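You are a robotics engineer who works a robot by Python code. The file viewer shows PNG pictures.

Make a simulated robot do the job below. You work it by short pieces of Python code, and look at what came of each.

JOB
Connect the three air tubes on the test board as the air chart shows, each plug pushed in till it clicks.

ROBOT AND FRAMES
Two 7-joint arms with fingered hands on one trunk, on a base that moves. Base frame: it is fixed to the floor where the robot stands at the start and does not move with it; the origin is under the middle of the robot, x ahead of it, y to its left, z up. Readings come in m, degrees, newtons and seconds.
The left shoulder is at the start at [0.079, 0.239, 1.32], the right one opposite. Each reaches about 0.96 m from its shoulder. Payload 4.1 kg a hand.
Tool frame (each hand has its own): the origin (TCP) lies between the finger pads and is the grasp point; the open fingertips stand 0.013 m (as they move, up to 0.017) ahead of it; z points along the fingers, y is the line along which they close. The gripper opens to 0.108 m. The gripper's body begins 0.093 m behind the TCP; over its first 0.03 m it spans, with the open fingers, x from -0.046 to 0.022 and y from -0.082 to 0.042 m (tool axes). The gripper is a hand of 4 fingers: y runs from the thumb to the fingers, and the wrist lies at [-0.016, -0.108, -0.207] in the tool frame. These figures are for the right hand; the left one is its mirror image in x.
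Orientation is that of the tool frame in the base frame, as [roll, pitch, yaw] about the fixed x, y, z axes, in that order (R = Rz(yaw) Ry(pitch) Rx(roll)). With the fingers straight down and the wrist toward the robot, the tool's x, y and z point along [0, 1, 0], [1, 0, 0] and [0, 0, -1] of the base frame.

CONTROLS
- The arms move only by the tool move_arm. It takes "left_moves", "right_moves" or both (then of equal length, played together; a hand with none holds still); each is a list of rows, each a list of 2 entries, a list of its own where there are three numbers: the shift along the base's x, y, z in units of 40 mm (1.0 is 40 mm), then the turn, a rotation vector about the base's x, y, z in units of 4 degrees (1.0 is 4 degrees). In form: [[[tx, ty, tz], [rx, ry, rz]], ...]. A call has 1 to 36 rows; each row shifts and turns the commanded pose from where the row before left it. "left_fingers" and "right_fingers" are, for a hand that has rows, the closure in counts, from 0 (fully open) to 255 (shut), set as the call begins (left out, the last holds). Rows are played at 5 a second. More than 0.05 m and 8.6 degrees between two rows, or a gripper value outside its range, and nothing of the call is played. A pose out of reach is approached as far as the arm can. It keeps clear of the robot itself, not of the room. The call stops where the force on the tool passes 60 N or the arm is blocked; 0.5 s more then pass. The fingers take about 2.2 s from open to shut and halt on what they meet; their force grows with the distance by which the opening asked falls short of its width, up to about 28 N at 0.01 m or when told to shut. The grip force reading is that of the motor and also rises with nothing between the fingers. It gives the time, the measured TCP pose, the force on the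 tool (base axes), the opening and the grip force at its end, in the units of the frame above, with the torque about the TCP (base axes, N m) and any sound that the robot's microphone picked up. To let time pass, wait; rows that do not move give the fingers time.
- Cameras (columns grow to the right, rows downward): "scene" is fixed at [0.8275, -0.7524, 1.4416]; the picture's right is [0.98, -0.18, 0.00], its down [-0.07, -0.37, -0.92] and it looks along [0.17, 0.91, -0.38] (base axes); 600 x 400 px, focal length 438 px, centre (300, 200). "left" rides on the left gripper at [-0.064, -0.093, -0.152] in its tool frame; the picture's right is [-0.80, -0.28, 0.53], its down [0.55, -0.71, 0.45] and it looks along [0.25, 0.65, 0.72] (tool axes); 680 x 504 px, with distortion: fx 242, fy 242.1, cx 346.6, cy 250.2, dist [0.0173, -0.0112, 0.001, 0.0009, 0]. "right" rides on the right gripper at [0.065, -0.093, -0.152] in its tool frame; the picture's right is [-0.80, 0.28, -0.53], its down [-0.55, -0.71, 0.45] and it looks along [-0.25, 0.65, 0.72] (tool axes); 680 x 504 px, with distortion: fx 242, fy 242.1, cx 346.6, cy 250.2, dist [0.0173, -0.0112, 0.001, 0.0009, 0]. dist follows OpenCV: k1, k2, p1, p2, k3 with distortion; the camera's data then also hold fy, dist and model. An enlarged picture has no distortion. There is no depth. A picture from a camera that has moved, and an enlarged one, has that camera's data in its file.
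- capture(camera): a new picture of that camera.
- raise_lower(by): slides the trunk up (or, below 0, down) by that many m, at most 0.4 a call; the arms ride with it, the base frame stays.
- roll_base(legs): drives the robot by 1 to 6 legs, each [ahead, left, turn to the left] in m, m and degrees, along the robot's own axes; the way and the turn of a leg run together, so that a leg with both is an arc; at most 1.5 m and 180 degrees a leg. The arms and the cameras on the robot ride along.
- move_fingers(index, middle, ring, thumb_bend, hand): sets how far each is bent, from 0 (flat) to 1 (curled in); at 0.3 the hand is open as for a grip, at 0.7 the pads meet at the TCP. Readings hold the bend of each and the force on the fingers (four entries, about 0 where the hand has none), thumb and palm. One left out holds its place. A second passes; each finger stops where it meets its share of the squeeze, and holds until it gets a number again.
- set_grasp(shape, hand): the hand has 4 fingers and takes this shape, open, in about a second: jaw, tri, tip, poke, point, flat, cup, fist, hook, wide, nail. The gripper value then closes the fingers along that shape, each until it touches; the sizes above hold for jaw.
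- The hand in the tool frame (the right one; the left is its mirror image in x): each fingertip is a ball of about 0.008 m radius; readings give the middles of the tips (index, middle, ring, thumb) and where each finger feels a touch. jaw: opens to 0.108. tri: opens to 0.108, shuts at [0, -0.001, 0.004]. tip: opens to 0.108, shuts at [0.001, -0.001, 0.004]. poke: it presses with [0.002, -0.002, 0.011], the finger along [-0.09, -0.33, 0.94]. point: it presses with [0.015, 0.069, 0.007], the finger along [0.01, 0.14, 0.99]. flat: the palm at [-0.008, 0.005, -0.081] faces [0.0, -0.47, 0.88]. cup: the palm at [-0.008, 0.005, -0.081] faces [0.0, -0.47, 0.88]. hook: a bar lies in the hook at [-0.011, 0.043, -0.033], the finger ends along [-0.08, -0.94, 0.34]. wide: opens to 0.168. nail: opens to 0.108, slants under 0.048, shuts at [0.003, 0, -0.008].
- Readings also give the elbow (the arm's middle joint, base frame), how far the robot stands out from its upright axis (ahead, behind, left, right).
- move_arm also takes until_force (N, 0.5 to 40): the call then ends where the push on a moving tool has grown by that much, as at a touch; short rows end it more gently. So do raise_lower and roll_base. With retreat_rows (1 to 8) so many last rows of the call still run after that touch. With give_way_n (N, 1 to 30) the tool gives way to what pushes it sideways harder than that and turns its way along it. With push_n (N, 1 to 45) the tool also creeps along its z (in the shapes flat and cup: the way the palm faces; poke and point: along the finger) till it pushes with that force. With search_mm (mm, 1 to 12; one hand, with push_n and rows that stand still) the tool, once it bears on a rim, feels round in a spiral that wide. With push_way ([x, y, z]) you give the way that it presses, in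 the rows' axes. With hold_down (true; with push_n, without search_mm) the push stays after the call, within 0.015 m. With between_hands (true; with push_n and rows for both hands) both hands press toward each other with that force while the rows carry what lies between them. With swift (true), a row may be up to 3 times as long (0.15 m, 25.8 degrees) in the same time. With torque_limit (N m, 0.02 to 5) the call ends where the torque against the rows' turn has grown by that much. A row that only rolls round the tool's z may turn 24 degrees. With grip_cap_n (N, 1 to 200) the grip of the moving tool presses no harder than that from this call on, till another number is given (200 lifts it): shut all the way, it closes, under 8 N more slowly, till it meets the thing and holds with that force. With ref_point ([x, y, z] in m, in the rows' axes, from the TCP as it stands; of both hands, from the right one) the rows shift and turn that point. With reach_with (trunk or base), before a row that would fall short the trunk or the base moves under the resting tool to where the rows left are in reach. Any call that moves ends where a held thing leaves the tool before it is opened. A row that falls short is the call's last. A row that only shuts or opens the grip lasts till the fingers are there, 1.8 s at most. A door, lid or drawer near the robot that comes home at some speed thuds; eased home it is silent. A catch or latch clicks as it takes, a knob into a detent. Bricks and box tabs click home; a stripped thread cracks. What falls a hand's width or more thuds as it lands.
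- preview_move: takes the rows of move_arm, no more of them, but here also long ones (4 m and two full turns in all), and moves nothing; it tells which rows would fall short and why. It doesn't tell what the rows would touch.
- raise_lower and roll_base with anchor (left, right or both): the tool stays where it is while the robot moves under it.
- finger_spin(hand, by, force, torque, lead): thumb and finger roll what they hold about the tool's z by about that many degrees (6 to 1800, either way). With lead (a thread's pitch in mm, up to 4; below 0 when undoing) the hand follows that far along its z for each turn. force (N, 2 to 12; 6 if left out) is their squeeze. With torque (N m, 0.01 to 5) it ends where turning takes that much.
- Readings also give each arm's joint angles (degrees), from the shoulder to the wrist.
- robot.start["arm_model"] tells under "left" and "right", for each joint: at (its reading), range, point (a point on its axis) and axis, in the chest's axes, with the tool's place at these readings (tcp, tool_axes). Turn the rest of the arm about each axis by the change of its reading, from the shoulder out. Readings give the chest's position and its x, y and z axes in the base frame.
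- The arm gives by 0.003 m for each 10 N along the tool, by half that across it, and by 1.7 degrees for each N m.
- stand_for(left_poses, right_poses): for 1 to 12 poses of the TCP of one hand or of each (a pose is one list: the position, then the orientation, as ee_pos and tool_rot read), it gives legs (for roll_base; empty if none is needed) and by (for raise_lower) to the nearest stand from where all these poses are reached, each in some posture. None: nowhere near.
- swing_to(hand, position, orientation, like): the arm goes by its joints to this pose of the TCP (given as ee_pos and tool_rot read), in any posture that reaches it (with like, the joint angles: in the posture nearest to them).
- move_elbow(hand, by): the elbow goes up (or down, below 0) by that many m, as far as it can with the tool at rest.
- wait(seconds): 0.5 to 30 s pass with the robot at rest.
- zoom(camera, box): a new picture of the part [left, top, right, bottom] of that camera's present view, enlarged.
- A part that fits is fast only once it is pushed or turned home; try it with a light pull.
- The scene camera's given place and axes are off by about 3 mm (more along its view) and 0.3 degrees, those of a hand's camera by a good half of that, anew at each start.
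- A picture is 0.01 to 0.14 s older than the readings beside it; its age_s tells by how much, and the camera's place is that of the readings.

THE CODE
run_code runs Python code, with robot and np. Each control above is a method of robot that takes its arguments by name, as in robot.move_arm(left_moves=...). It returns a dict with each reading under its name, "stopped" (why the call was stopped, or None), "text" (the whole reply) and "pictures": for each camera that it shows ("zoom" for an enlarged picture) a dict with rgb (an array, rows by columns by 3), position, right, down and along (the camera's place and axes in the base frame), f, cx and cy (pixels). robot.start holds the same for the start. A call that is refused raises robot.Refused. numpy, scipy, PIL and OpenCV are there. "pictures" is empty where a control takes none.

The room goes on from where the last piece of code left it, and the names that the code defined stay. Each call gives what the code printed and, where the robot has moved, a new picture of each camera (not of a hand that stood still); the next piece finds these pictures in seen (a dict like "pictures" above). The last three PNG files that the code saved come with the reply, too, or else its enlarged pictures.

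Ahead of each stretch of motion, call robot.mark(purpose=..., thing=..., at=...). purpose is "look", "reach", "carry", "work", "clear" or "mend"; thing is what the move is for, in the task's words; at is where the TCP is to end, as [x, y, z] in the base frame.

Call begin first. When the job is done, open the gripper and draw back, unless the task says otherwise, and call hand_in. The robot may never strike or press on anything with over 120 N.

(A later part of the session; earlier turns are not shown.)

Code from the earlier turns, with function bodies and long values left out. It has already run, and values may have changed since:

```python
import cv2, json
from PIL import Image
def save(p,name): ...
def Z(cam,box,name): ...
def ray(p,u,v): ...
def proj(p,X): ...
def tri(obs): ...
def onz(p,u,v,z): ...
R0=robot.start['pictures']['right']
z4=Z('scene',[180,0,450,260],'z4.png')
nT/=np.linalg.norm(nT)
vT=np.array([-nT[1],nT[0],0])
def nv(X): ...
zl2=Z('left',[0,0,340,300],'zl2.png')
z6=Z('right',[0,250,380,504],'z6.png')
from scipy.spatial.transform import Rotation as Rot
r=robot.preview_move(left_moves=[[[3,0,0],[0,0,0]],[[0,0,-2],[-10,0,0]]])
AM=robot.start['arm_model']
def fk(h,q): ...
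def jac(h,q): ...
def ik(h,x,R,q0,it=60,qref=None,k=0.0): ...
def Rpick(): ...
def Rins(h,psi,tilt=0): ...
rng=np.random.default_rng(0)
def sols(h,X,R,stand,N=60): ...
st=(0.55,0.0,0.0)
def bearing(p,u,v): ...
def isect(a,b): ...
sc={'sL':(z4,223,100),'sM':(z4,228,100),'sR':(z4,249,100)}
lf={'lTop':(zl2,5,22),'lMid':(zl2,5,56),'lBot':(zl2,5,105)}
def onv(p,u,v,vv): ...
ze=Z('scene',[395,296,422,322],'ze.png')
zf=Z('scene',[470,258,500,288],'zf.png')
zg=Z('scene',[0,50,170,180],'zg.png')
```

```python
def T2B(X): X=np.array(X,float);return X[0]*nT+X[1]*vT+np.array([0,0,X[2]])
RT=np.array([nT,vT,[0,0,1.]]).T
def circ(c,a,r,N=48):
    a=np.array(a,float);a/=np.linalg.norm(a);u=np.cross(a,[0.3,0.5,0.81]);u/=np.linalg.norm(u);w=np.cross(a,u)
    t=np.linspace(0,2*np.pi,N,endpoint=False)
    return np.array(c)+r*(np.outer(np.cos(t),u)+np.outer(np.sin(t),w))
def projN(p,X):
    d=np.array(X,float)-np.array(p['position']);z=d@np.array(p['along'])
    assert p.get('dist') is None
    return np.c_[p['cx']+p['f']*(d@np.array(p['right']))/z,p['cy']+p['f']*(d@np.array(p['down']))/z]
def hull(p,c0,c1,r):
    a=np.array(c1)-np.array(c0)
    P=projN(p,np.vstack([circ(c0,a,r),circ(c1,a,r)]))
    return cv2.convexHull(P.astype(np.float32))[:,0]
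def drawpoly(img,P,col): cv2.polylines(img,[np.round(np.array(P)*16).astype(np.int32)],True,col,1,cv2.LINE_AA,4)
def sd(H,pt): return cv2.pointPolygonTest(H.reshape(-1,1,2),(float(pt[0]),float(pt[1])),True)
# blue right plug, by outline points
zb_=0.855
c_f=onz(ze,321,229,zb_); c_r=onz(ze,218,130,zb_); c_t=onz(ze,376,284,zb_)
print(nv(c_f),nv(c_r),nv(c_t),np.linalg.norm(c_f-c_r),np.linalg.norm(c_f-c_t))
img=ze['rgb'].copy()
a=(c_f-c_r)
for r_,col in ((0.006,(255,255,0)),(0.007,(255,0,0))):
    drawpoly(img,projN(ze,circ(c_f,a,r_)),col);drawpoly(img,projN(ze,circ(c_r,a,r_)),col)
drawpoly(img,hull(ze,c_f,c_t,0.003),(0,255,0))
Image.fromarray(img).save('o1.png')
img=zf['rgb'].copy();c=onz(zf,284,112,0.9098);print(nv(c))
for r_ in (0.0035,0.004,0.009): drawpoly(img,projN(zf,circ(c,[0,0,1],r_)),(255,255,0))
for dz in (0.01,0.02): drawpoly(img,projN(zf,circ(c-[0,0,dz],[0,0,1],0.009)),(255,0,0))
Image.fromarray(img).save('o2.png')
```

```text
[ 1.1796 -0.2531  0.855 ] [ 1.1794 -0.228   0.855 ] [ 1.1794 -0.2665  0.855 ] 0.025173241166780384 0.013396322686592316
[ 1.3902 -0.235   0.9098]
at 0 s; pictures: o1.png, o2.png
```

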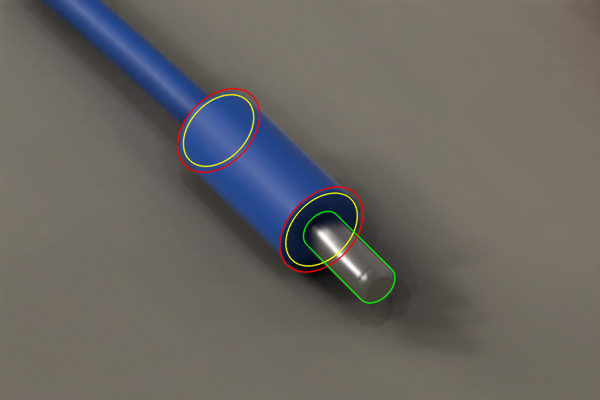

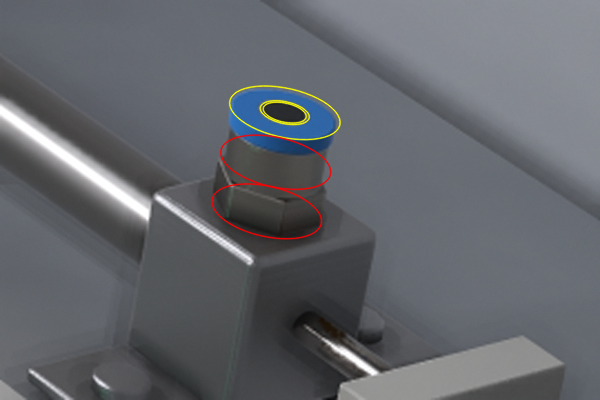

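```python
def Rp(h,a):
    s=1 if h=='right' else -1
    # fingers lean toward the stem (outward)
    return Rot.from_euler('x',-s*a,degrees=True).as_matrix()@Rpick()
def Ri(h,a,psi):
    s=1 if h=='right' else -1
    return Rot.from_euler('z',-s*(90-psi),degrees=True).as_matrix()@Rot.from_euler('x',s*90,degrees=True).as_matrix()@Rp(h,a)
print(Rp('right',40)[:,2],Ri('right',40,0)[:,2],Rp('left',40)[:,2],Ri('left',40,90)[:,2])
BOX={'rpost':([1.06,0.335,0],[1.105,0.38,2]),'shelf':([1.06,0.335,1.058],[1.5,1.2,1.10]),'post':([0.75,-0.505,0],[0.80,-0.455,1.12]),'panel':([0.66,-0.48,0],[0.93,-0.455,1.05]),
     'console':([0.1,-0.6,0],[0.575,-0.236,0.93]),'table':([1.056,-0.335,0.8],[1.5,0.31,0.848]),'wall':([1.51,-2,0],[2,2,2])}
def clear(P):
    out=[]
    for (a,b,r) in ((P[2],P[3],0.065),(P[3],P[5],0.055),(P[5],P[6],0.06),(P[3],P[3],0.075)):
        pts=a+np.linspace(0,1,12)[:,None]*(b-a)
        for k,(lo,hi) in BOX.items():
            d=np.linalg.norm(np.maximum(np.maximum(np.array(lo)-pts,pts-np.array(hi)),0),axis=1).min()-r
            out.append((round(float(d),3),k))
    return min(out)
def sweep(h,X,R,stand,q0):
    # walk the self-motion both ways from the solution nearest q0
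    c=np.array([stand[0],stand[1],1.317+stand[2]]);rg=np.array(AM[h]['range'])
    q,e,P=ik(h,np.array(X)-c,R,q0,it=150)
    if e>1e-3: return []
    res=[(q,P+c)]
    for sg in (1,-1):
        qq=q.copy();prev=None;lst=[]
        for i in range(60):
            J=jac(h,qq)[3];N=np.linalg.svd(J)[2][-1]
            if prev is None: N=N*sg*np.sign(N[2])
            elif N@prev<0: N=-N
            prev=N;q2=qq+N*8
            if (q2<rg[:,0]).any() or (q2>rg[:,1]).any():break
            qq,e,P=ik(h,np.array(X)-c,R,q2)
            if e>1e-3:break
            lst.append((qq,P+c))
        res=res+lst if sg==1 else lst[::-1]+res
    return res
def show(h,X,R,stand,q0,step=3):
    print(h,X)
    for q,P in sweep(h,X,R,stand,q0)[::step]: print('   ',np.round(q),np.round(P[3],2),np.round(P[5],2),clear(P))
st=(0.58,0.02,0.0)
qL=robot.start['left_joint angles'];qR=robot.start['right_joint angles']
show('left',(1.178,0.247,0.86),Rp('left',40),st,qL)
show('right',(1.178,-0.242,0.86),Rp('right',40),st,qR)
show('left',(1.387,0.219,0.94),Ri('left',40,30),st,[30,20,-30,80,0,-50,-40])
show('right',(1.387,0.07,0.94),Ri('right',40,50),st,[30,20,-30,80,0,-50,-40])
```

```text
[ 0.     -0.6428 -0.766 ] [ 0.766   0.     -0.6428] [ 0.      0.6428 -0.766 ] [ 0.     -0.766  -0.6428]
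left (1.178, 0.247, 0.86)
    [  92.   24. -144.  105.   42.  -73.  118.] [1.05 0.28 1.33] [1.07 0.13 1.03] (-0.018, 'rpost')
    [  83.   31. -131.  105.   36.  -82.  107.] [1.04 0.34 1.29] [1.07 0.13 1.03] (-0.053, 'rpost')
    [  72.   37. -117.  104.   28.  -90.   95.] [1.01 0.39 1.24] [1.07 0.13 1.03] (-0.028, 'rpost')
    [  61.   38. -103.  102.   20.  -95.   84.] [0.98 0.42 1.18] [1.07 0.13 1.03] (-0.003, 'rpost')
    [ 50.  37. -88. 100.  10. -98.  72.] [0.95 0.43 1.13] [1.07 0.13 1.03] (0.017, 'rpost')
    [ 40.  34. -74.  98.   0. -99.  60.] [0.91 0.42 1.08] [1.07 0.13 1.03] (0.039, 'rpost')
    [ 31.  28. -61.  95. -11. -98.  48.] [0.86 0.39 1.03] [1.07 0.13 1.03] (0.065, 'rpost')
    [ 23.  20. -48.  93. -22. -94.  35.] [0.83 0.35 0.99] [1.07 0.13 1.03] (0.087, 'table')
    [ 18.  10. -36.  90. -33. -88.  24.] [0.79 0.3  0.96] [1.07 0.13 1.03] (0.087, 'table')
    [ 14.  -1. -23.  88. -43. -80.  14.] [0.76 0.24 0.95] [1.07 0.13 1.03] (0.087, 'table')
    [ 11. -12. -11.  87. -53. -70.   5.] [0.75 0.17 0.96] [1.07 0.13 1.03] (0.087, 'table')
right (1.178, -0.242, 0.86)
    [  97.   17. -145.   89. -125.   60.  -75.] [ 1.05 -0.19  1.35] [ 1.07 -0.12  1.03] (0.087, 'table')
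    [  90.   26. -132.   90. -133.   70.  -84.] [ 1.05 -0.26  1.33] [ 1.07 -0.12  1.03] (0.087, 'table')
    [  82.   34. -117.   92. -141.   79.  -94.] [ 1.04 -0.31  1.3 ] [ 1.07 -0.12  1.03] (0.087, 'table')
    [  72.   39. -102.   93. -149.   86. -104.] [ 1.01 -0.36  1.26] [ 1.07 -0.12  1.03] (0.087, 'table')
    [  62.   42.  -87.   95. -158.   91. -115.] [ 0.98 -0.39  1.21] [ 1.07 -0.12  1.03] (0.087, 'table')
left (1.387, 0.219, 0.94)
    [ 56.  42. -86.  81.   2. -60. 171.] [0.97 0.44 1.18] [1.19 0.21 1.06] (-0.054, 'rpost')
    [ 47.  38. -69.  80.  -3. -60. 158.] [0.94 0.43 1.12] [1.19 0.21 1.06] (-0.045, 'rpost')
    [ 39.  31. -53.  78.  -9. -60. 144.] [0.91 0.4  1.07] [1.19 0.21 1.06] (-0.025, 'rpost')
    [ 33.  22. -38.  77. -15. -58. 131.] [0.89 0.36 1.03] [1.19 0.21 1.06] (0.001, 'rpost')
    [ 30.  12. -23.  75. -21. -55. 117.] [0.87 0.31 1.01] [1.19 0.21 1.06] (0.028, 'rpost')
    [ 29.   1.  -8.  74. -27. -51. 104.] [0.86 0.24 0.99] [1.19 0.21 1.06] (0.056, 'shelf')
    [ 30.  -9.   7.  73. -33. -46.  90.] [0.86 0.18 1.  ] [1.19 0.21 1.06] (0.056, 'shelf')
    [ 35. -18.  23.  72. -37. -41.  77.] [0.86 0.13 1.02] [1.19 0.21 1.06] (0.056, 'shelf')
right (1.387, 0.07, 0.94)
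    [ 67.  20. -96.  67.   5. -50. 169.] [ 1.02 -0.25  1.18] [1.2  0.01 1.06] (0.124, 'table')
    [ 58.  18. -80.  66.  -1. -51. 156.] [ 0.99 -0.25  1.13] [1.2  0.01 1.06] (0.124, 'table')
    [ 50.  13. -64.  64.  -7. -51. 142.] [ 0.96 -0.23  1.09] [1.2  0.01 1.06] (0.124, 'table')
    [ 44.   6. -48.  62. -14. -49. 128.] [ 0.93 -0.2   1.05] [1.2  0.01 1.06] (0.124, 'table')
    [ 39.  -2. -33.  60. -21. -47. 115.] [ 0.91 -0.16  1.03] [1.2  0.01 1.06] (0.124, 'table')
    [ 37. -11. -17.  59. -29. -43. 102.] [ 0.88 -0.11  1.03] [1.2  0.01 1.06] (0.124, 'table')
    [ 37. -20.  -0.  57. -35. -38.  90.] [ 0.87 -0.06  1.04] [1.2  0.01 1.06] (0.124, 'table')
at 0 s; pictures: none, as the robot has not moved
```

```python
A_=40
KP={'left':[('pOr',(1.258,0.255,0.86),Rp('left',A_)),('pBl',(1.178,0.247,0.86),Rp('left',A_)),('pBk',(1.095,0.215,0.86),Rp('left',A_)),
 ('OUT',(1.387,0.219,0.94),Ri('left',A_,15)),('A',(1.387,0.116,0.925),Ri('left',A_,25)),('B',(1.387,0.03,0.925),Ri('left',A_,0))],
 'right':[('pOr',(1.258,-0.233,0.86),Rp('right',A_)),('pBl',(1.178,-0.242,0.86),Rp('right',A_)),('pBk',(1.095,-0.273,0.86),Rp('right',A_)),
 ('P',(1.387,0.0725,0.925),Ri('right',A_,45)),('REAR',(1.387,-0.068,0.925),Ri('right',A_,40)),('NOSE',(1.387,-0.238,0.925),Ri('right',A_,45))]}
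for st in [(0.53,0.02,0),(0.58,0.02,0),(0.58,0.05,0),(0.56,0.04,0.05),(0.65,0.03,0.05)]:
    print(st)
    for h in KP:
        line=''
        for k,X,R in KP[h]:
            s=sweep(h,X,R,st,[30,10,-30,80,-20,-70,30 if k[0]=='p' else 110])
            s=[(q,P) for q,P in s if -100<q[2]<10]
            if not s: line+=f' {k}:none';continue
            cl=[clear(P)[0] for q,P in s]
            line+=f' {k}:{min(cl):.2f}/{max(cl):.2f}(j4 {s[0][0][3]:.0f})'
        print('  ',h,line)
```

```text
(0.53, 0.02, 0)
   left  pOr:0.01/0.09(j4 75) pBl:0.03/0.09(j4 92) pBk:0.06/0.09(j4 105) OUT:-0.00/0.10(j4 64) A:0.04/0.11(j4 58) B:none
   right  pOr:0.06/0.09(j4 75) pBl:0.01/0.09(j4 94) pBk:-0.05/0.09(j4 109) P:0.11/0.11(j4 47) REAR:0.10/0.11(j4 61) NOSE:0.01/0.11(j4 61)
(0.58, 0.02, 0)
   left  pOr:-0.03/0.09(j4 87) pBl:0.00/0.09(j4 102) pBk:0.04/0.09(j4 112) OUT:-0.03/0.10(j4 78) A:0.00/0.11(j4 72) B:0.11/0.11(j4 30)
   right  pOr:0.03/0.09(j4 88) pBl:-0.02/0.09(j4 103) pBk:-0.06/0.09(j4 116) P:0.11/0.11(j4 64) REAR:0.06/0.11(j4 75) NOSE:-0.03/0.11(j4 75)
(0.58, 0.05, 0)
   left  pOr:-0.03/0.09(j4 85) pBl:-0.01/0.09(j4 100) pBk:0.03/0.09(j4 110) OUT:-0.03/0.10(j4 75) A:-0.01/0.11(j4 70) B:none
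   right  pOr:0.04/0.09(j4 88) pBl:-0.01/0.09(j4 104) pBk:-0.05/0.09(j4 117) P:0.11/0.11(j4 67) REAR:0.07/0.11(j4 76) NOSE:-0.01/0.11(j4 74)
(0.56, 0.04, 0.05)
   left  pOr:-0.00/0.09(j4 72) pBl:0.02/0.09(j4 89) pBk:0.06/0.09(j4 100) OUT:-0.00/0.10(j4 61) A:0.03/0.11(j4 55) B:none
   right  pOr:0.07/0.09(j4 75) pBl:0.03/0.09(j4 92) pBk:-0.04/0.09(j4 106) P:0.11/0.11(j4 49) REAR:0.11/0.11(j4 61) NOSE:0.04/0.11(j4 59)
(0.65, 0.03, 0.05)
   left  pOr:-0.06/0.09(j4 92) pBl:-0.02/0.09(j4 104) pBk:0.01/0.09(j4 111) OUT:-0.04/0.10(j4 83) A:-0.02/0.11(j4 78) B:0.11/0.11(j4 42)
   right  pOr:0.02/0.09(j4 93) pBl:-0.01/0.09(j4 106) pBk:-0.05/0.09(j4 116) P:0.11/0.11(j4 72) REAR:0.06/0.11(j4 82) NOSE:-0.02/0.11(j4 82)
at 0 s; pictures: none, as the robot has not moved
```

```python
robot.mark(purpose='reach',thing='orange tube plugs',at=list(T2B([1.258,-0.233,0.86])))
r=robot.set_grasp(shape='tip',hand='right')
r=robot.set_grasp(shape='tip',hand='left')
print(r['text'])
zh=Z('scene',[0,260,150,360],'zh.png')
zi=Z('scene',[70,100,175,180],'zi.png')
```

```text
t: 1.9
left_ee_pos: [0.5817, 0.3409, 1.1021]
left_tool_rot: [-179.9, 0.0, 90.0]
left_wrist_force: [0.0, 0.3, 1.0]
left_ft_torque: [-0.02, -0.02, -0.03]
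left_gripper_width: 0.1037
left_grip_force: 0.0
left_shape: tip
left_bend: [0.31, 0.9, 0.94, 0.31]
left_finger forces: [0.0, 0.1, 0.0, 0.0, 0.1, 0.1]
left_fingertips: [[-0.0012, 0.0601, 0.0035], [0.0106, -0.0027, -0.0458], [0.0269, -0.008, -0.0567], [0.0067, -0.0616, 0.0014]]
left_joint angles: [25.1, 55.0, -14.7, 130.0, 43.4, -94.2, 46.2]
left_elbow: [0.2351, 0.5379, 1.134]
right_ee_pos: [0.5898, -0.2003, 1.027]
right_tool_rot: [-180.0, 0.1, 90.0]
right_wrist_force: [0.0, 0.3, 0.2]
right_ft_torque: [-0.03, 0.02, 0.01]
right_gripper_width: 0.0997
right_grip_force: 0.0
right_shape: tip
right_bend: [0.31, 0.93, 0.95, 0.31]
right_finger forces: [0.0, 0.0, 0.0, 0.0, 0.0, 0.0]
right_fingertips: [[0.001, 0.0608, 0.0028], [-0.0099, -0.0035, -0.0503], [-0.0271, -0.0076, -0.0605], [-0.0075, -0.0606, 0.0024]]
right_joint angles: [43.1, 54.2, -36.4, 115.1, -137.8, 85.0, -126.1]
right_elbow: [0.3204, -0.5071, 1.1807]
trunk travel left (down, up): [-0.825, 0.115]
robot x, y, heading: [-0.0012, 0.003, 0.0]
stands out: [0.66, 0.289, 0.62, 0.588]
chest position: [0.0048, 0.0007, 1.3174]
chest axes: [[1.0, 0.0, -0.0036], [0.0, 1.0, -0.0003], [0.0036, 0.0003, 1.0]]
at 2 s; pictures: scene, right, left, zh.png, zi.png
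```

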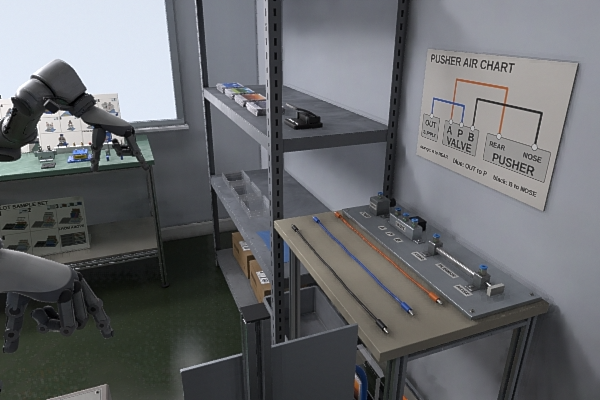

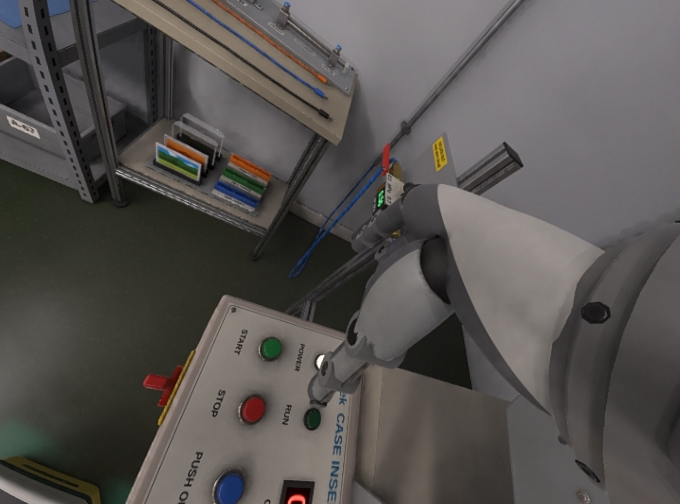

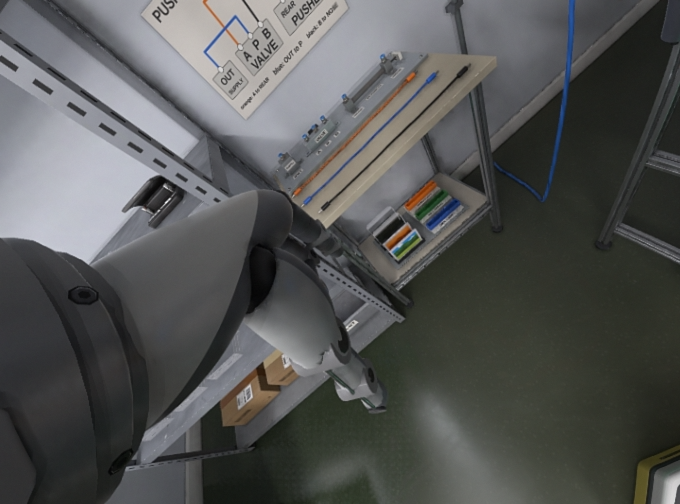

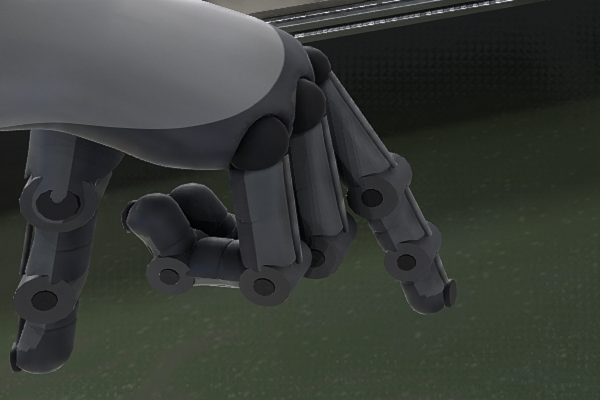

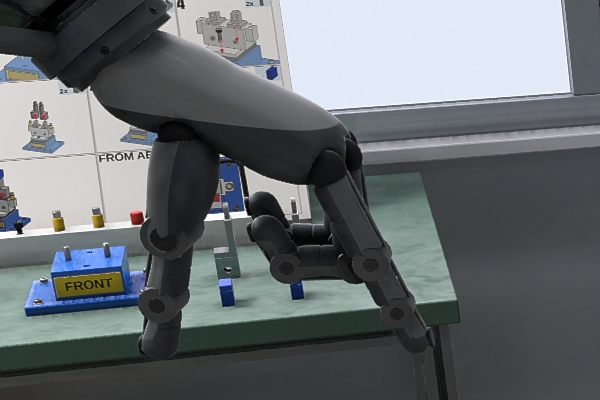

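```python
A_=45
def rpy(R): return list(Rot.from_matrix(R).as_euler('xyz',degrees=True))
def R_of(r,h): return Rot.from_euler('xyz',r[h+'_tool_rot'],degrees=True).as_matrix()
c0=np.array([0,0,1.317])
READY={}
for h,s in (('right',-1),('left',1)):
    X=np.array([0.56,0.22*s-0.01,1.03]);R=Rp(h,A_)
    sw=sweep(h,X,R,(0,0,0),[20,15,-40,110,-20,-95,30])
    print(h)
    for q,P in sw[::2]: print('  ',np.round(q),np.round(P[3],2),np.round(P[5],2))
    READY[h]=(X,R,sw)
```

```text
right
   [  27.   14.  -38.  113.  -31. -115.   10.] [ 0.27 -0.3   0.99] [ 0.45 -0.1   1.19]
   [  24.    7.  -32.  111.  -38. -110.    2.] [ 0.25 -0.26  0.98] [ 0.45 -0.1   1.19]
   [  21.   -0.  -25.  110.  -45. -104.   -5.] [ 0.23 -0.21  0.97] [ 0.45 -0.1   1.19]
   [ 19.  -9. -19. 109. -52. -96. -12.] [ 0.21 -0.16  0.97] [ 0.45 -0.1   1.19]
   [ 17. -17. -12. 108. -58. -88. -18.] [ 0.19 -0.11  0.98] [ 0.45 -0.1   1.19]
left
   [  27.   11.  -39.  111.  -33. -115.    9.] [0.27 0.28 0.99] [0.45 0.08 1.19]
   [  24.    4.  -32.  109.  -41. -109.    2.] [0.25 0.24 0.98] [0.45 0.08 1.19]
   [  21.   -4.  -26.  108.  -48. -103.   -5.] [0.23 0.19 0.97] [0.45 0.08 1.19]
   [ 19. -12. -19. 107. -55. -95. -12.] [0.21 0.14 0.97] [0.45 0.08 1.19]
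   [ 17. -20. -12. 106. -61. -87. -17.] [0.19 0.09 0.98] [0.45 0.08 1.19]
at 2 s; pictures: none, as the robot has not moved
```

```python
def onn(p,u,v,nn):
    o,d=ray(p,u,v);o=nv(o);d=nv(d);return o+d*(nn-o[0])/d[0]
for u,v in ((430,101),(530,130),(620,160),(648,172)): print(onn(z6,u,v,0.5732))
for dz in (0,0.06,0.1):
  for a,xx in ((45,0.58),(30,0.58),(15,0.58)):
    X=np.array([xx,-0.25,1.02]);R=Rp('right',a)
    sw=sweep('right',X,R,(0,0,dz),[20,15,-40,110,-20,-95,30])
    print(dz,a)
    for q,P in sw[::2]:
        if -75<q[2]<-20: print('  ',np.round(q),np.round(P[3],2),np.round(P[5],2))
```

```text
[ 0.5732 -0.2379  0.858 ]
[ 0.5732 -0.3177  0.8652]
[ 0.5732 -0.4072  0.8634]
[ 0.5732 -0.444   0.8558]
0 45
   [  29.   21.  -41.  111.  -23. -114.   17.] [ 0.28 -0.34  1.01] [ 0.47 -0.12  1.18]
   [  26.   14.  -34.  110.  -31. -109.    8.] [ 0.26 -0.3   0.99] [ 0.47 -0.12  1.18]
   [  23.    6.  -27.  108.  -38. -104.    0.] [ 0.25 -0.26  0.98] [ 0.47 -0.12  1.18]
   [ 21.  -1. -21. 107. -45. -98.  -7.] [ 0.23 -0.21  0.97] [ 0.47 -0.12  1.18]
0 30
   [  54.   53.  -73.  125.   23. -105.   69.] [ 0.35 -0.48  1.21] [ 0.47 -0.16  1.21]
   [  47.   48.  -64.  124.   18. -108.   61.] [ 0.34 -0.47  1.16] [ 0.47 -0.16  1.21]
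   [  40.   43.  -56.  123.   12. -111.   52.] [ 0.32 -0.45  1.12] [ 0.47 -0.16  1.21]
   [  35.   37.  -48.  121.    5. -112.   43.] [ 0.31 -0.43  1.08] [ 0.47 -0.16  1.21]
   [  31.   31.  -41.  120.   -2. -113.   34.] [ 0.29 -0.4   1.04] [ 0.47 -0.16  1.21]
   [  28.   23.  -35.  118.   -9. -112.   24.] [ 0.28 -0.36  1.02] [ 0.47 -0.16  1.21]
   [  25.   16.  -28.  116.  -17. -110.   15.] [ 0.26 -0.32  0.99] [ 0.47 -0.16  1.21]
   [  23.    8.  -22.  115.  -24. -107.    5.] [ 0.25 -0.27  0.98] [ 0.47 -0.16  1.21]
0 15
   [ 51.  60. -69. 128.  29. -90.  75.] [ 0.32 -0.52  1.23] [ 0.47 -0.21  1.22]
   [ 44.  56. -59. 128.  26. -95.  67.] [ 0.31 -0.51  1.18] [ 0.47 -0.21  1.22]
   [ 37.  50. -49. 127.  22. -99.  60.] [ 0.3  -0.49  1.13] [ 0.47 -0.21  1.22]
   [  32.   43.  -41.  126.   17. -103.   51.] [ 0.29 -0.46  1.09] [ 0.47 -0.21  1.22]
   [  28.   35.  -34.  124.   11. -106.   42.] [ 0.27 -0.43  1.05] [ 0.47 -0.21  1.22]
   [  26.   27.  -28.  123.    5. -107.   32.] [ 0.26 -0.39  1.02] [ 0.47 -0.21  1.22]
   [  24.   19.  -22.  121.   -2. -108.   22.] [ 0.26 -0.34  1.  ] [ 0.47 -0.21  1.22]
0.06 45
   [  46.   41.  -74.  113.    6. -113.   57.] [ 0.35 -0.43  1.18] [ 0.47 -0.12  1.18]
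   [  39.   37.  -66.  111.   -2. -113.   48.] [ 0.32 -0.42  1.15] [ 0.47 -0.12  1.18]
   [  34.   32.  -58.  109.  -10. -112.   39.] [ 0.3  -0.4   1.11] [ 0.47 -0.12  1.18]
   [  29.   27.  -50.  108.  -17. -110.   30.] [ 0.28 -0.37  1.08] [ 0.47 -0.12  1.18]
   [  24.   21.  -43.  106.  -25. -106.   22.] [ 0.26 -0.34  1.06] [ 0.47 -0.12  1.18]
   [  21.   14.  -36.  104.  -32. -102.   14.] [ 0.23 -0.3   1.04] [ 0.47 -0.12  1.18]
   [ 18.   6. -29. 103. -40. -97.   6.] [ 0.21 -0.26  1.02] [ 0.47 -0.12  1.18]
   [ 15.  -2. -21. 102. -46. -90.  -1.] [ 0.2  -0.21  1.02] [ 0.47 -0.12  1.18]
0.06 30
   [  48.   49.  -75.  120.   16. -101.   68.] [ 0.34 -0.47  1.23] [ 0.47 -0.16  1.21]
   [  41.   45.  -65.  119.   11. -103.   60.] [ 0.32 -0.46  1.18] [ 0.47 -0.16  1.21]
   [  35.   40.  -57.  117.    5. -105.   51.] [ 0.3  -0.44  1.14] [ 0.47 -0.16  1.21]
   [  29.   34.  -49.  116.   -2. -105.   42.] [ 0.28 -0.42  1.11] [ 0.47 -0.16  1.21]
   [  25.   28.  -41.  114.   -8. -104.   33.] [ 0.26 -0.38  1.07] [ 0.47 -0.16  1.21]
   [  21.   20.  -34.  112.  -15. -103.   24.] [ 0.24 -0.34  1.05] [ 0.47 -0.16  1.21]
   [  19.   12.  -27.  111.  -22. -100.   14.] [ 0.22 -0.3   1.03] [ 0.47 -0.16  1.21]
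   [ 17.   4. -20. 109. -29. -96.   6.] [ 0.21 -0.25  1.02] [ 0.47 -0.16  1.21]
0.06 15
   [ 46.  57. -71. 123.  21. -86.  75.] [ 0.31 -0.51  1.25] [ 0.47 -0.21  1.22]
   [ 38.  52. -61. 122.  18. -90.  67.] [ 0.29 -0.5   1.2 ] [ 0.47 -0.21  1.22]
   [ 32.  47. -52. 122.  15. -93.  59.] [ 0.28 -0.48  1.16] [ 0.47 -0.21  1.22]
   [ 27.  40. -43. 120.  10. -96.  50.] [ 0.26 -0.45  1.12] [ 0.47 -0.21  1.22]
   [ 23.  32. -36. 119.   5. -98.  40.] [ 0.24 -0.42  1.08] [ 0.47 -0.21  1.22]
   [ 20.  24. -28. 118.  -1. -99.  30.] [ 0.23 -0.37  1.05] [ 0.47 -0.21  1.22]
   [ 18.  16. -22. 116.  -7. -98.  20.] [ 0.22 -0.32  1.03] [ 0.47 -0.21  1.22]
0.1 45
   [  41.   38.  -73.  107.   -0. -109.   55.] [ 0.33 -0.42  1.19] [ 0.47 -0.12  1.18]
   [  34.   34.  -64.  106.   -8. -108.   46.] [ 0.3  -0.41  1.16] [ 0.47 -0.12  1.18]
   [  29.   29.  -56.  104.  -15. -106.   38.] [ 0.28 -0.38  1.13] [ 0.47 -0.12  1.18]
   [  24.   23.  -48.  102.  -23. -103.   29.] [ 0.25 -0.36  1.1 ] [ 0.47 -0.12  1.18]
   [ 20.  17. -41. 101. -30. -99.  21.] [ 0.23 -0.32  1.08] [ 0.47 -0.12  1.18]
   [ 17.  10. -33.  99. -37. -94.  14.] [ 0.21 -0.28  1.06] [ 0.47 -0.12  1.18]
   [ 14.   2. -25.  98. -44. -88.   7.] [ 0.19 -0.24  1.05] [ 0.47 -0.12  1.18]
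0.1 30
   [ 43.  46. -74. 115.  11. -98.  67.] [ 0.32 -0.47  1.23] [ 0.47 -0.16  1.21]
   [ 36.  42. -64. 114.   5. -99.  58.] [ 0.3  -0.45  1.19] [ 0.47 -0.16  1.21]
   [  30.   37.  -56.  112.   -1. -100.   49.] [ 0.28 -0.43  1.16] [ 0.47 -0.16  1.21]
   [  25.   31.  -47.  111.   -7. -100.   40.] [ 0.25 -0.4   1.12] [ 0.47 -0.16  1.21]
   [ 21.  24. -40. 109. -13. -98.  31.] [ 0.23 -0.37  1.09] [ 0.47 -0.16  1.21]
   [ 17.  17. -32. 108. -20. -96.  22.] [ 0.21 -0.32  1.07] [ 0.47 -0.16  1.21]
   [ 15.   9. -25. 106. -26. -92.  13.] [ 0.2  -0.28  1.06] [ 0.47 -0.16  1.21]
0.1 15
   [ 41.  54. -70. 119.  16. -84.  73.] [ 0.3  -0.5   1.26] [ 0.47 -0.21  1.22]
   [ 34.  49. -60. 118.  13. -87.  65.] [ 0.28 -0.49  1.21] [ 0.47 -0.21  1.22]
   [ 28.  43. -51. 117.  10. -89.  56.] [ 0.26 -0.47  1.17] [ 0.47 -0.21  1.22]
   [ 23.  37. -42. 116.   5. -91.  47.] [ 0.24 -0.44  1.13] [ 0.47 -0.21  1.22]
   [ 19.  29. -35. 115.   0. -92.  38.] [ 0.22 -0.4   1.1 ] [ 0.47 -0.21  1.22]
   [ 16.  21. -27. 113.  -5. -92.  28.] [ 0.2  -0.35  1.08] [ 0.47 -0.21  1.22]
   [ 14.  12. -20. 112. -11. -91.  18.] [ 0.19 -0.3   1.06] [ 0.47 -0.21  1.22]
at 2 s; pictures: none, as the robot has not moved
```

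```python
cur={'left':r['left_joint angles'],'right':r['right_joint angles']}
TGT={}
for h,s in (('right',-1),('left',1)):
    X=np.array([0.59,0.245*s-(0.025 if s>0 else 0),1.0]);R=Rp(h,35)
    sw=sweep(h,X,R,(0,0,0),[20,15,-40,110,-20,-95,30])
    q,P=min(sw,key=lambda s_:abs(s_[0][1]-19))
    TGT[h]=(X,R,q);print(h,np.round(q),P[3])
    for t in np.linspace(0,1,9):
        qq=np.array(cur[h])*(1-t)+q*t
        x,RR,P,_=fk(h,qq);print('   ',np.round(x+c0,2),np.round(P[3]+c0,2),np.round(P[5]+c0,2),np.round(RR[:,2],2))
```

```text
right [  27.   20.  -36.  112.  -17. -109.   20.] [ 0.2713 -0.3346  1.0036]
    [ 0.58 -0.2   1.03] [ 0.32 -0.51  1.18] [ 0.47 -0.22  1.24] [ 0.  0. -1.]
    [ 0.55 -0.05  1.08] [ 0.32 -0.49  1.16] [ 0.46 -0.2   1.23] [-0.08  0.63 -0.77]
    [0.52 0.03 1.19] [ 0.32 -0.47  1.13] [ 0.45 -0.19  1.23] [-0.17  0.97 -0.15]
    [0.53 0.03 1.31] [ 0.31 -0.45  1.11] [ 0.45 -0.18  1.23] [-0.06  0.83  0.55]
    [ 0.59 -0.05  1.38] [ 0.31 -0.43  1.08] [ 0.45 -0.17  1.23] [0.26 0.3  0.92]
    [ 0.65 -0.15  1.36] [ 0.3  -0.41  1.06] [ 0.46 -0.16  1.23] [ 0.6  -0.3   0.74]
    [ 0.69 -0.22  1.25] [ 0.29 -0.38  1.04] [ 0.47 -0.16  1.21] [ 0.71 -0.69  0.15]
    [ 0.67 -0.25  1.12] [ 0.28 -0.36  1.02] [ 0.47 -0.15  1.2 ] [ 0.47 -0.75 -0.47]
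    [ 0.59 -0.25  1.  ] [ 0.27 -0.33  1.  ] [ 0.48 -0.14  1.18] [-0.   -0.57 -0.82]
left [  30.   21.  -41.  111.  -15. -111.   26.] [0.2876 0.3351 1.0148]
    [0.57 0.34 1.11] [0.23 0.53 1.13] [0.46 0.36 1.31] [ 0. -0. -1.]
    [0.58 0.34 1.08] [0.24 0.52 1.11] [0.48 0.34 1.29] [ 0.    0.06 -1.  ]
    [0.59 0.33 1.06] [0.25 0.49 1.09] [0.48 0.32 1.27] [-0.01  0.13 -0.99]
    [0.6  0.32 1.04] [0.26 0.47 1.08] [0.49 0.29 1.25] [-0.01  0.21 -0.98]
    [0.6  0.31 1.03] [0.27 0.45 1.06] [0.5  0.26 1.23] [-0.02  0.28 -0.96]
    [0.6  0.29 1.01] [0.27 0.42 1.05] [0.5  0.23 1.21] [-0.02  0.36 -0.93]
    [0.6  0.27 1.01] [0.28 0.39 1.03] [0.5  0.19 1.2 ] [-0.02  0.43 -0.9 ]
    [0.6  0.25 1.  ] [0.28 0.36 1.02] [0.49 0.15 1.19] [-0.01  0.5  -0.86]
    [0.59 0.22 1.  ] [0.29 0.34 1.01] [0.48 0.11 1.18] [ 0.    0.57 -0.82]
at 2 s; pictures: none, as the robot has not moved
```

```python
st=(0.59,0.03,0.0)
def rng_show(h,k,X,R,st,q0,sign=1):
    s=sweep(h,X,R,st,q0)
    if not s: print(k,'none');return
    s.sort(key=lambda t:t[0][2])
    print(k,len(s))
    for q,P in (s[0],s[len(s)//2],s[-1]): print('    ',np.round(q),np.round(P[3],2),np.round(P[5],2),clear(P))
for a in (45,):
  for k,X in (('pOr',(1.258,-0.233,0.86)),('pBl',(1.178,-0.242,0.86)),('pBk',(1.095,-0.273,0.86))):
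    rng_show('right',k,X,Rp('right',a),st,[85,30,-120,90,-140,75,-90])
  for k,X in (('P',(1.387,0.0725,0.925)),('REAR',(1.387,-0.068,0.925)),('NOSE',(1.387,-0.238,0.925))):
    for psi in (10,45,70,90):
        rng_show('right',f'{k} {psi}',X,Ri('right',a,psi),st,[85,20,-130,70,-150,50,10])
```

```text
pOr 14
     [  94.   14. -147.   72. -117.   57.  -91.] [ 1.06 -0.17  1.33] [ 1.15 -0.1   1.02] (0.079, 'table')
     [  79.   31. -111.   76. -141.   77. -108.] [ 1.05 -0.29  1.27] [ 1.15 -0.1   1.02] (0.079, 'table')
     [  60.   36.  -80.   80. -162.   88. -127.] [ 1.   -0.35  1.19] [ 1.15 -0.1   1.02] (0.079, 'table')
pBl 14
     [  96.   15. -146.   89. -123.   65.  -76.] [ 1.06 -0.17  1.35] [ 1.07 -0.11  1.02] (0.079, 'table')
     [  79.   35. -114.   92. -144.   86.  -98.] [ 1.04 -0.31  1.28] [ 1.07 -0.11  1.02] (0.079, 'table')
     [  59.   41.  -84.   96. -163.   97. -119.] [ 0.99 -0.38  1.19] [ 1.07 -0.11  1.02] (0.079, 'table')
pBk 12
     [  93.   20. -144.  104. -132.   76.  -66.] [ 1.06 -0.2   1.34] [ 0.99 -0.14  1.02] (0.083, 'table')
     [  77.   39. -118.  108. -148.   94.  -88.] [ 1.03 -0.34  1.28] [ 0.99 -0.14  1.02] (0.083, 'table')
     [  60.   47.  -94.  111. -162.  102. -107.] [ 0.97 -0.41  1.21] [ 0.99 -0.14  1.02] (0.083, 'table')
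P 10 14
     [  89.  -11. -143.   23.  -90.   61.  -13.] [ 1.   -0.02  1.25] [1.21 0.15 1.06] (0.121, 'table')
     [  83.   -6. -106.   26. -129.   70.  -15.] [ 1.01 -0.05  1.24] [1.21 0.15 1.06] (0.121, 'table')
     [  74.   -3.  -74.   32. -162.   78.  -21.] [ 1.02 -0.08  1.2 ] [1.21 0.15 1.06] (0.121, 'table')
P 45 14
     [  99.   -1. -146.   54. -124.   33.    7.] [ 1.03 -0.06  1.33] [1.2  0.04 1.06] (0.121, 'table')
     [  85.   14. -108.   58. -146.   49.  -16.] [ 1.06 -0.17  1.28] [1.2  0.04 1.06] (0.121, 'table')
     [  68.   18.  -75.   62. -164.   57.  -38.] [ 1.03 -0.22  1.19] [1.2  0.04 1.06] (0.121, 'table')
P 70 27
     [  92.   14. -128.   60. -163.   21.    5.] [ 1.06 -0.16  1.32] [ 1.23 -0.04  1.06] (0.121, 'table')
     [  64.   24.  -71.   57. -147.   28.  -73.] [ 1.03 -0.27  1.19] [ 1.23 -0.04  1.06] (0.121, 'table')
     [  39.   -1.   -1.   60. -163.   42. -136.] [ 0.92 -0.17  1.04] [ 1.23 -0.04  1.06] (0.121, 'table')
P 90 10
     [  89.   12. -143.   39. -109.  -19.  -51.] [ 1.06 -0.16  1.29] [ 1.28 -0.09  1.06] (0.121, 'table')
     [  86.   17. -124.   43. -140.  -10.  -39.] [ 1.06 -0.19  1.29] [ 1.28 -0.09  1.06] (0.121, 'table')
     [  84.   19. -115.   48. -164.   -5.  -22.] [ 1.06 -0.2   1.28] [ 1.28 -0.09  1.06] (0.121, 'table')
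REAR 10 14
     [  96.    5. -143.   52. -104.   54.    5.] [ 1.05 -0.11  1.32] [1.21 0.01 1.06] (0.121, 'table')
     [  83.   17. -106.   56. -136.   72.   -5.] [ 1.06 -0.19  1.27] [1.21 0.01 1.06] (0.121, 'table')
     [  68.   20.  -75.   61. -162.   83.  -20.] [ 1.03 -0.24  1.2 ] [1.21 0.01 1.06] (0.121, 'table')
REAR 45 15
     [  98.   15. -144.   71. -149.   36.   22.] [ 1.06 -0.16  1.36] [ 1.2  -0.1   1.06] (0.121, 'table')
     [  82.   32. -108.   72. -155.   45.  -13.] [ 1.05 -0.28  1.3 ] [ 1.2  -0.1   1.06] (0.121, 'table')
     [  60.   35.  -70.   74. -164.   52.  -44.] [ 1.   -0.34  1.19] [ 1.2  -0.1   1.06] (0.117, 'panel')
REAR 70 31
     [  80.   37. -108.   68. -164.   16.  -23.] [ 1.04 -0.32  1.3 ] [ 1.23 -0.18  1.06] (0.121, 'table')
     [  49.   35.  -49.   62. -130.   27. -110.] [ 0.96 -0.37  1.13] [ 1.23 -0.18  1.06] (0.052, 'panel')
     [  36.   -7.   32.   67. -160.   53. -172.] [ 0.9  -0.15  1.02] [ 1.23 -0.18  1.06] (0.121, 'table')
REAR 90 10
     [  87.   25. -145.   44. -111.  -28.  -56.] [ 1.06 -0.25  1.31] [ 1.28 -0.23  1.06] (0.121, 'table')
     [  83.   31. -123.   48. -140.  -19.  -46.] [ 1.05 -0.29  1.3 ] [ 1.28 -0.23  1.06] (0.121, 'table')
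     [  80.   34. -111.   53. -164.  -13.  -32.] [ 1.04 -0.31  1.29] [ 1.28 -0.23  1.06] (0.121, 'table')
NOSE 10 14
     [  94.   22. -145.   65. -121.   47.   14.] [ 1.06 -0.22  1.35] [ 1.21 -0.16  1.06] (0.121, 'table')
     [  79.   37. -106.   69. -144.   65.   -5.] [ 1.04 -0.33  1.29] [ 1.21 -0.16  1.06] (0.121, 'table')
     [  61.   40.  -72.   73. -162.   74.  -24.] [ 1.   -0.37  1.21] [ 1.21 -0.16  1.06] (0.114, 'panel')
NOSE 45 none
NOSE 70 14
     [  85.   40. -146.   54.  -91.  -24.  -73.] [ 1.03 -0.35  1.33] [ 1.23 -0.35  1.06] (0.121, 'table')
     [  77.   49. -115.   56. -129.   -9.  -60.] [ 1.01 -0.4   1.3 ] [ 1.23 -0.35  1.06] (0.121, 'table')
     [  74.   51. -104.   63. -164.   -1.  -31.] [ 1.   -0.41  1.29] [ 1.23 -0.35  1.06] (0.121, 'table')
NOSE 90 8
     [  80.   35. -145.   32. -124.  -43.  -48.] [ 1.04 -0.33  1.28] [ 1.28 -0.4   1.06] (0.123, 'table')
     [  77.   40. -125.   36. -147.  -37.  -43.] [ 1.03 -0.35  1.28] [ 1.28 -0.4   1.06] (0.123, 'table')
     [  74.   43. -111.   40. -164.  -33.  -37.] [ 1.02 -0.37  1.27] [ 1.28 -0.4   1.06] (0.123, 'table')
at 2 s; pictures: none, as the robot has not moved
```

```python
X=np.array([0.60,-0.26,1.0]);R=Rp('right',38)
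sw=sweep('right',X,R,(0,0,0),[75,38,-110,105,-148,95,-95])
for q,P in sw: print(np.round(q),np.round(P[3],2))
q,P=min(sw,key=lambda s_:abs(s_[0][2]+108));TGT['right']=(X,R,q)
X=np.array([0.60,0.21,0.99]);R=Rp('left',38)
sw=sweep('left',X,R,(0,0,0),[20,15,-40,110,-20,-95,30])
q,P=min(sw,key=lambda s_:abs(s_[0][1]-13));TGT['left']=(X,R,q)
for h in TGT:
    q=TGT[h][2];print(h,np.round(q))
    for t in np.linspace(0,1,5):
        qq=np.array(cur[h])*(1-t)+q*t
        x,RR,P,_=fk(h,qq);print('   ',np.round(x+c0,2),np.round(P[3]+c0,2),np.round(P[5]+c0,2),np.round(RR[:,2],2))
```

```text
[ 115.   25. -145.  103. -118.   56.  -80.] [ 0.44 -0.22  1.49]
[ 113.   29. -141.  103. -119.   60.  -83.] [ 0.44 -0.25  1.49]
[ 111.   32. -137.  103. -121.   64.  -86.] [ 0.44 -0.27  1.48]
[ 108.   35. -132.  104. -123.   68.  -89.] [ 0.44 -0.3   1.47]
[ 105.   38. -128.  104. -125.   72.  -92.] [ 0.44 -0.32  1.45]
[ 102.   41. -123.  104. -127.   75.  -94.] [ 0.44 -0.34  1.44]
[  99.   43. -118.  105. -129.   78.  -97.] [ 0.44 -0.36  1.43]
[  96.   45. -113.  105. -131.   82. -100.] [ 0.44 -0.37  1.41]
[  92.   47. -108.  106. -134.   85. -103.] [ 0.43 -0.39  1.39]
[  88.   49. -103.  106. -136.   87. -106.] [ 0.43 -0.4   1.37]
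[  85.   50.  -98.  106. -138.   90. -109.] [ 0.42 -0.42  1.36]
[  81.   51.  -92.  107. -140.   93. -112.] [ 0.42 -0.43  1.34]
[  77.   51.  -87.  107. -143.   95. -115.] [ 0.41 -0.44  1.32]
[  73.   51.  -82.  108. -145.   97. -119.] [ 0.41 -0.44  1.3 ]
[  69.   51.  -77.  108. -148.   99. -122.] [ 0.4  -0.45  1.28]
[  65.   51.  -72.  109. -150.  101. -125.] [ 0.39 -0.45  1.26]
[  62.   50.  -66.  109. -153.  103. -129.] [ 0.39 -0.46  1.24]
[  58.   49.  -61.  110. -156.  105. -132.] [ 0.38 -0.46  1.22]
[  54.   48.  -57.  110. -159.  106. -136.] [ 0.37 -0.46  1.2 ]
[  51.   47.  -52.  111. -162.  107. -140.] [ 0.36 -0.46  1.18]
right [  92.   47. -108.  106. -134.   85. -103.]
    [ 0.58 -0.2   1.03] [ 0.32 -0.51  1.18] [ 0.47 -0.22  1.24] [ 0.  0. -1.]
    [ 0.57 -0.16  1.01] [ 0.36 -0.48  1.22] [ 0.48 -0.16  1.22] [-0.04 -0.11 -0.99]
    [ 0.57 -0.16  0.99] [ 0.4  -0.45  1.27] [ 0.48 -0.13  1.2 ] [-0.06 -0.27 -0.96]
    [ 0.58 -0.2   0.98] [ 0.42 -0.42  1.33] [ 0.48 -0.13  1.18] [-0.04 -0.44 -0.9 ]
    [ 0.6  -0.26  1.  ] [ 0.43 -0.39  1.39] [ 0.49 -0.15  1.17] [-0.   -0.62 -0.79]
left [  28.   13.  -36.  105.  -24. -107.   18.]
    [0.57 0.34 1.11] [0.23 0.53 1.13] [0.46 0.36 1.31] [ 0. -0. -1.]
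    [0.6  0.33 1.06] [0.25 0.48 1.08] [0.49 0.32 1.26] [ 0.01  0.13 -0.99]
    [0.61 0.31 1.02] [0.27 0.43 1.04] [0.5  0.26 1.22] [ 0.    0.29 -0.96]
    [0.61 0.27 0.99] [0.27 0.36 1.01] [0.51 0.18 1.19] [-0.01  0.46 -0.89]
    [0.6  0.21 0.99] [0.27 0.29 1.  ] [0.49 0.1  1.16] [ 0.    0.62 -0.79]
at 2 s; pictures: none, as the robot has not moved
```

```python
X=np.array([0.60,-0.26,1.0]);R=Rp('right',38)
sw=sweep('right',X,R,(0,0,0),[75,38,-110,105,-148,95,-95])
q,P=min(sw,key=lambda s_:abs(s_[0][2]+95));TGT['right']=(X,R,q)
LOG=[]
def brief(r):
    global last
    last=r;LOG.append({k:v for k,v in r.items() if k not in('pictures','text')})
    print('t',r['t'],'stopped:',r['stopped'],'| base',r['robot x, y, heading'],'chest z',r['chest position'][2])
    for h in ('left','right'):
        print(' ',h,'nv',nv(np.array(r[h+'_ee_pos'])),'q',r[h+'_joint angles'],'elb',np.round(nv(np.array(r[h+'_elbow'])),3))
        print('     F',r[h+'_wrist_force'],'T',r[h+'_ft_torque'],'w',r[h+'_gripper_width'],'gf',r[h+'_grip_force'],'ff',r[h+'_finger forces'],'tips',r[h+'_fingertips'][0],r[h+'_fingertips'][3])
    known=set(robot.start.keys())
    for k in r:
        if k not in known: print('  +',k,':',r[k])
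for h in ('left','right'):
    X,R,q=TGT[h]
    robot.mark(purpose='reach',thing=f'orange tube, {h} plug',at=[float(x) for x in X])
    r=robot.swing_to(hand=h,position=[float(x) for x in X],orientation=[float(x) for x in rpy(R)],like=[float(x) for x in q])
    brief(r)
```

```text
t 5.3 stopped: None | base [-0.0012, 0.003, 0.0] chest z 1.3188
  left nv [0.6296 0.089  0.9895] q [27.6, 14.4, -38.0, 107.0, -23.5, -108.9, 19.4] elb [0.331 0.239 0.998]
     F [0.0, 0.1, -0.8] T [0.0, 0.01, 0.01] w 0.1037 gf 0.0 ff [0.0, 0.0, 0.1, 0.0, 0.0, 0.0] tips [-0.0012, 0.0601, 0.0035] [0.0067, -0.0616, 0.0014]
  right nv [ 0.54   -0.313   1.0269] q [43.1, 54.2, -36.4, 115.1, -137.8, 85.0, -126.1] elb [ 0.215 -0.56   1.181]
     F [0.2, 0.0, 0.8] T [0.01, -0.03, -0.02] w 0.0997 gf 0.0 ff [0.0, 0.1, 0.0, 0.0, 0.0, 0.0] tips [0.001, 0.0608, 0.0028] [-0.0075, -0.0606, 0.0024]
t 8.0 stopped: None | base [-0.0012, 0.003, 0.0] chest z 1.3168
  left nv [0.6294 0.0891 0.9894] q [27.7, 14.3, -37.9, 107.2, -23.6, -109.0, 19.4] elb [0.332 0.237 0.992]
     F [-0.7, -0.8, -0.7] T [-0.04, -0.02, 0.02] w 0.1037 gf 0.1 ff [0.1, 0.0, 0.0, 0.0, 0.1, 0.1] tips [-0.0012, 0.0601, 0.0035] [0.0067, -0.0616, 0.0014]
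  right nv [ 0.5368 -0.3717  0.9998] q [85.5, 50.3, -98.0, 108.5, -137.8, 90.7, -108.0] elb [ 0.338 -0.493  1.363]
     F [0.1, -0.3, 0.0] T [0.02, -0.02, 0.03] w 0.0997 gf 0.1 ff [0.1, 0.0, 0.0, 0.0, 0.1, 0.1] tips [0.001, 0.0608, 0.0028] [-0.0075, -0.0606, 0.0024]
at 8 s; pictures: scene, right, left
```

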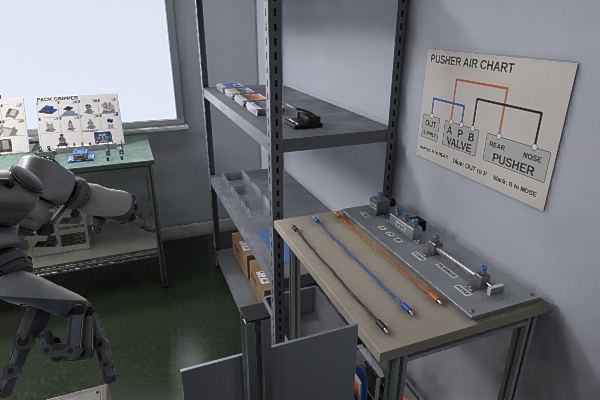

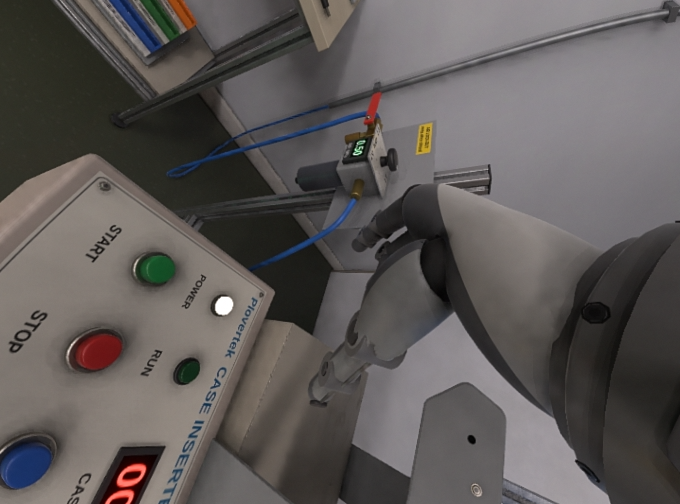

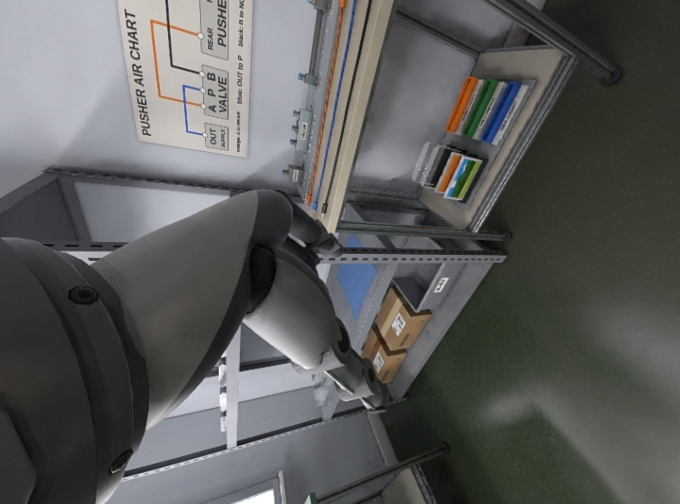

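```python
R1=seen['right'];L1=seen['left']
print(nv(R1['position']))
for k,o in {'lever tip':[(R0,387,146),(R1,377,94)],'display':[(R0,381,199),(R1,358,149)],'label':[(R0,440,154),(R1,425,138)],'posttop':[(R0,512,155),(R1,490,179)],'boxc':[(R0,222,297),(R1,93,154)]}.items():
    X,e=tri(o);print(k,nv(X),e)
zj=Z('right',[280,70,500,260],'zj.png')
```

```text
[ 0.4738 -0.213   1.0799]
lever tip [ 0.96   -0.4085  0.9475] [0.1, 0.1]
display [ 0.7792 -0.3984  0.9515] [0.7, 0.7]
label [ 0.8712 -0.461   1.0321] [0.4, 0.4]
posttop [ 0.7674 -0.4749  1.1206] [0.1, 0.1]
boxc [ 0.5634 -0.2357  0.8806] [0.2, 0.2]
at 10 s; pictures: zj.png
```

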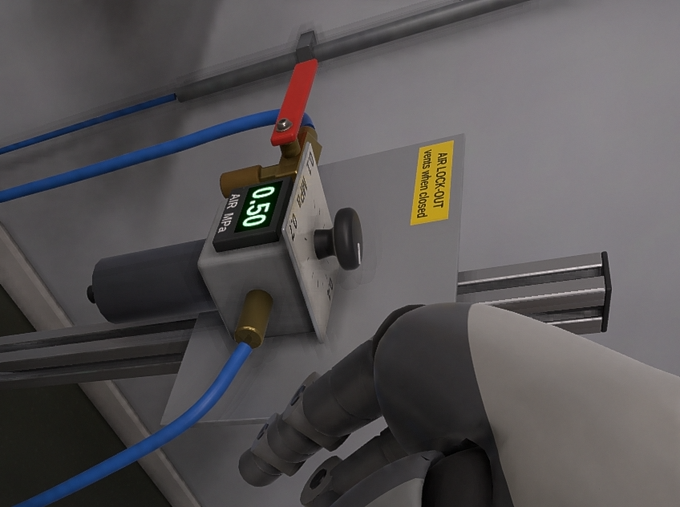

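```python
robot.mark(purpose='reach',thing='orange tube plugs',at=[float(x) for x in T2B([1.19,-0.23,1.0])])
r=robot.roll_base(legs=[[0.20,0.04,11.24],[0.385,0.005,0]])
brief(r)
print(nv(np.array(r['chest position'])))
```

```text
t 14.8 stopped: None | base [0.5743, 0.1381, 11.4] chest z 1.3166
  left nv [1.1875 0.2361 0.9916] q [27.6, 14.3, -38.0, 107.3, -23.6, -109.1, 19.3] elb [0.866 0.325 0.996]
     F [0.1, 0.6, -0.3] T [0.01, -0.02, -0.03] w 0.1037 gf 0.1 ff [0.0, 0.0, 0.0, 0.0, 0.0, 0.0] tips [-0.0012, 0.0601, 0.0035] [0.0067, -0.0616, 0.0014]
  right nv [ 1.1884 -0.2337  1.0017] q [85.5, 50.4, -98.0, 108.7, -137.8, 90.8, -108.0] elb [ 1.018 -0.391  1.361]
     F [0.1, 0.2, 0.6] T [-0.02, -0.01, -0.01] w 0.0997 gf 0.0 ff [0.1, 0.1, 0.0, 0.1, 0.0, 0.0] tips [0.001, 0.0608, 0.0028] [-0.0075, -0.0606, 0.0024]
[0.5938 0.0245 1.3166]
at 15 s; pictures: scene, right, left
```

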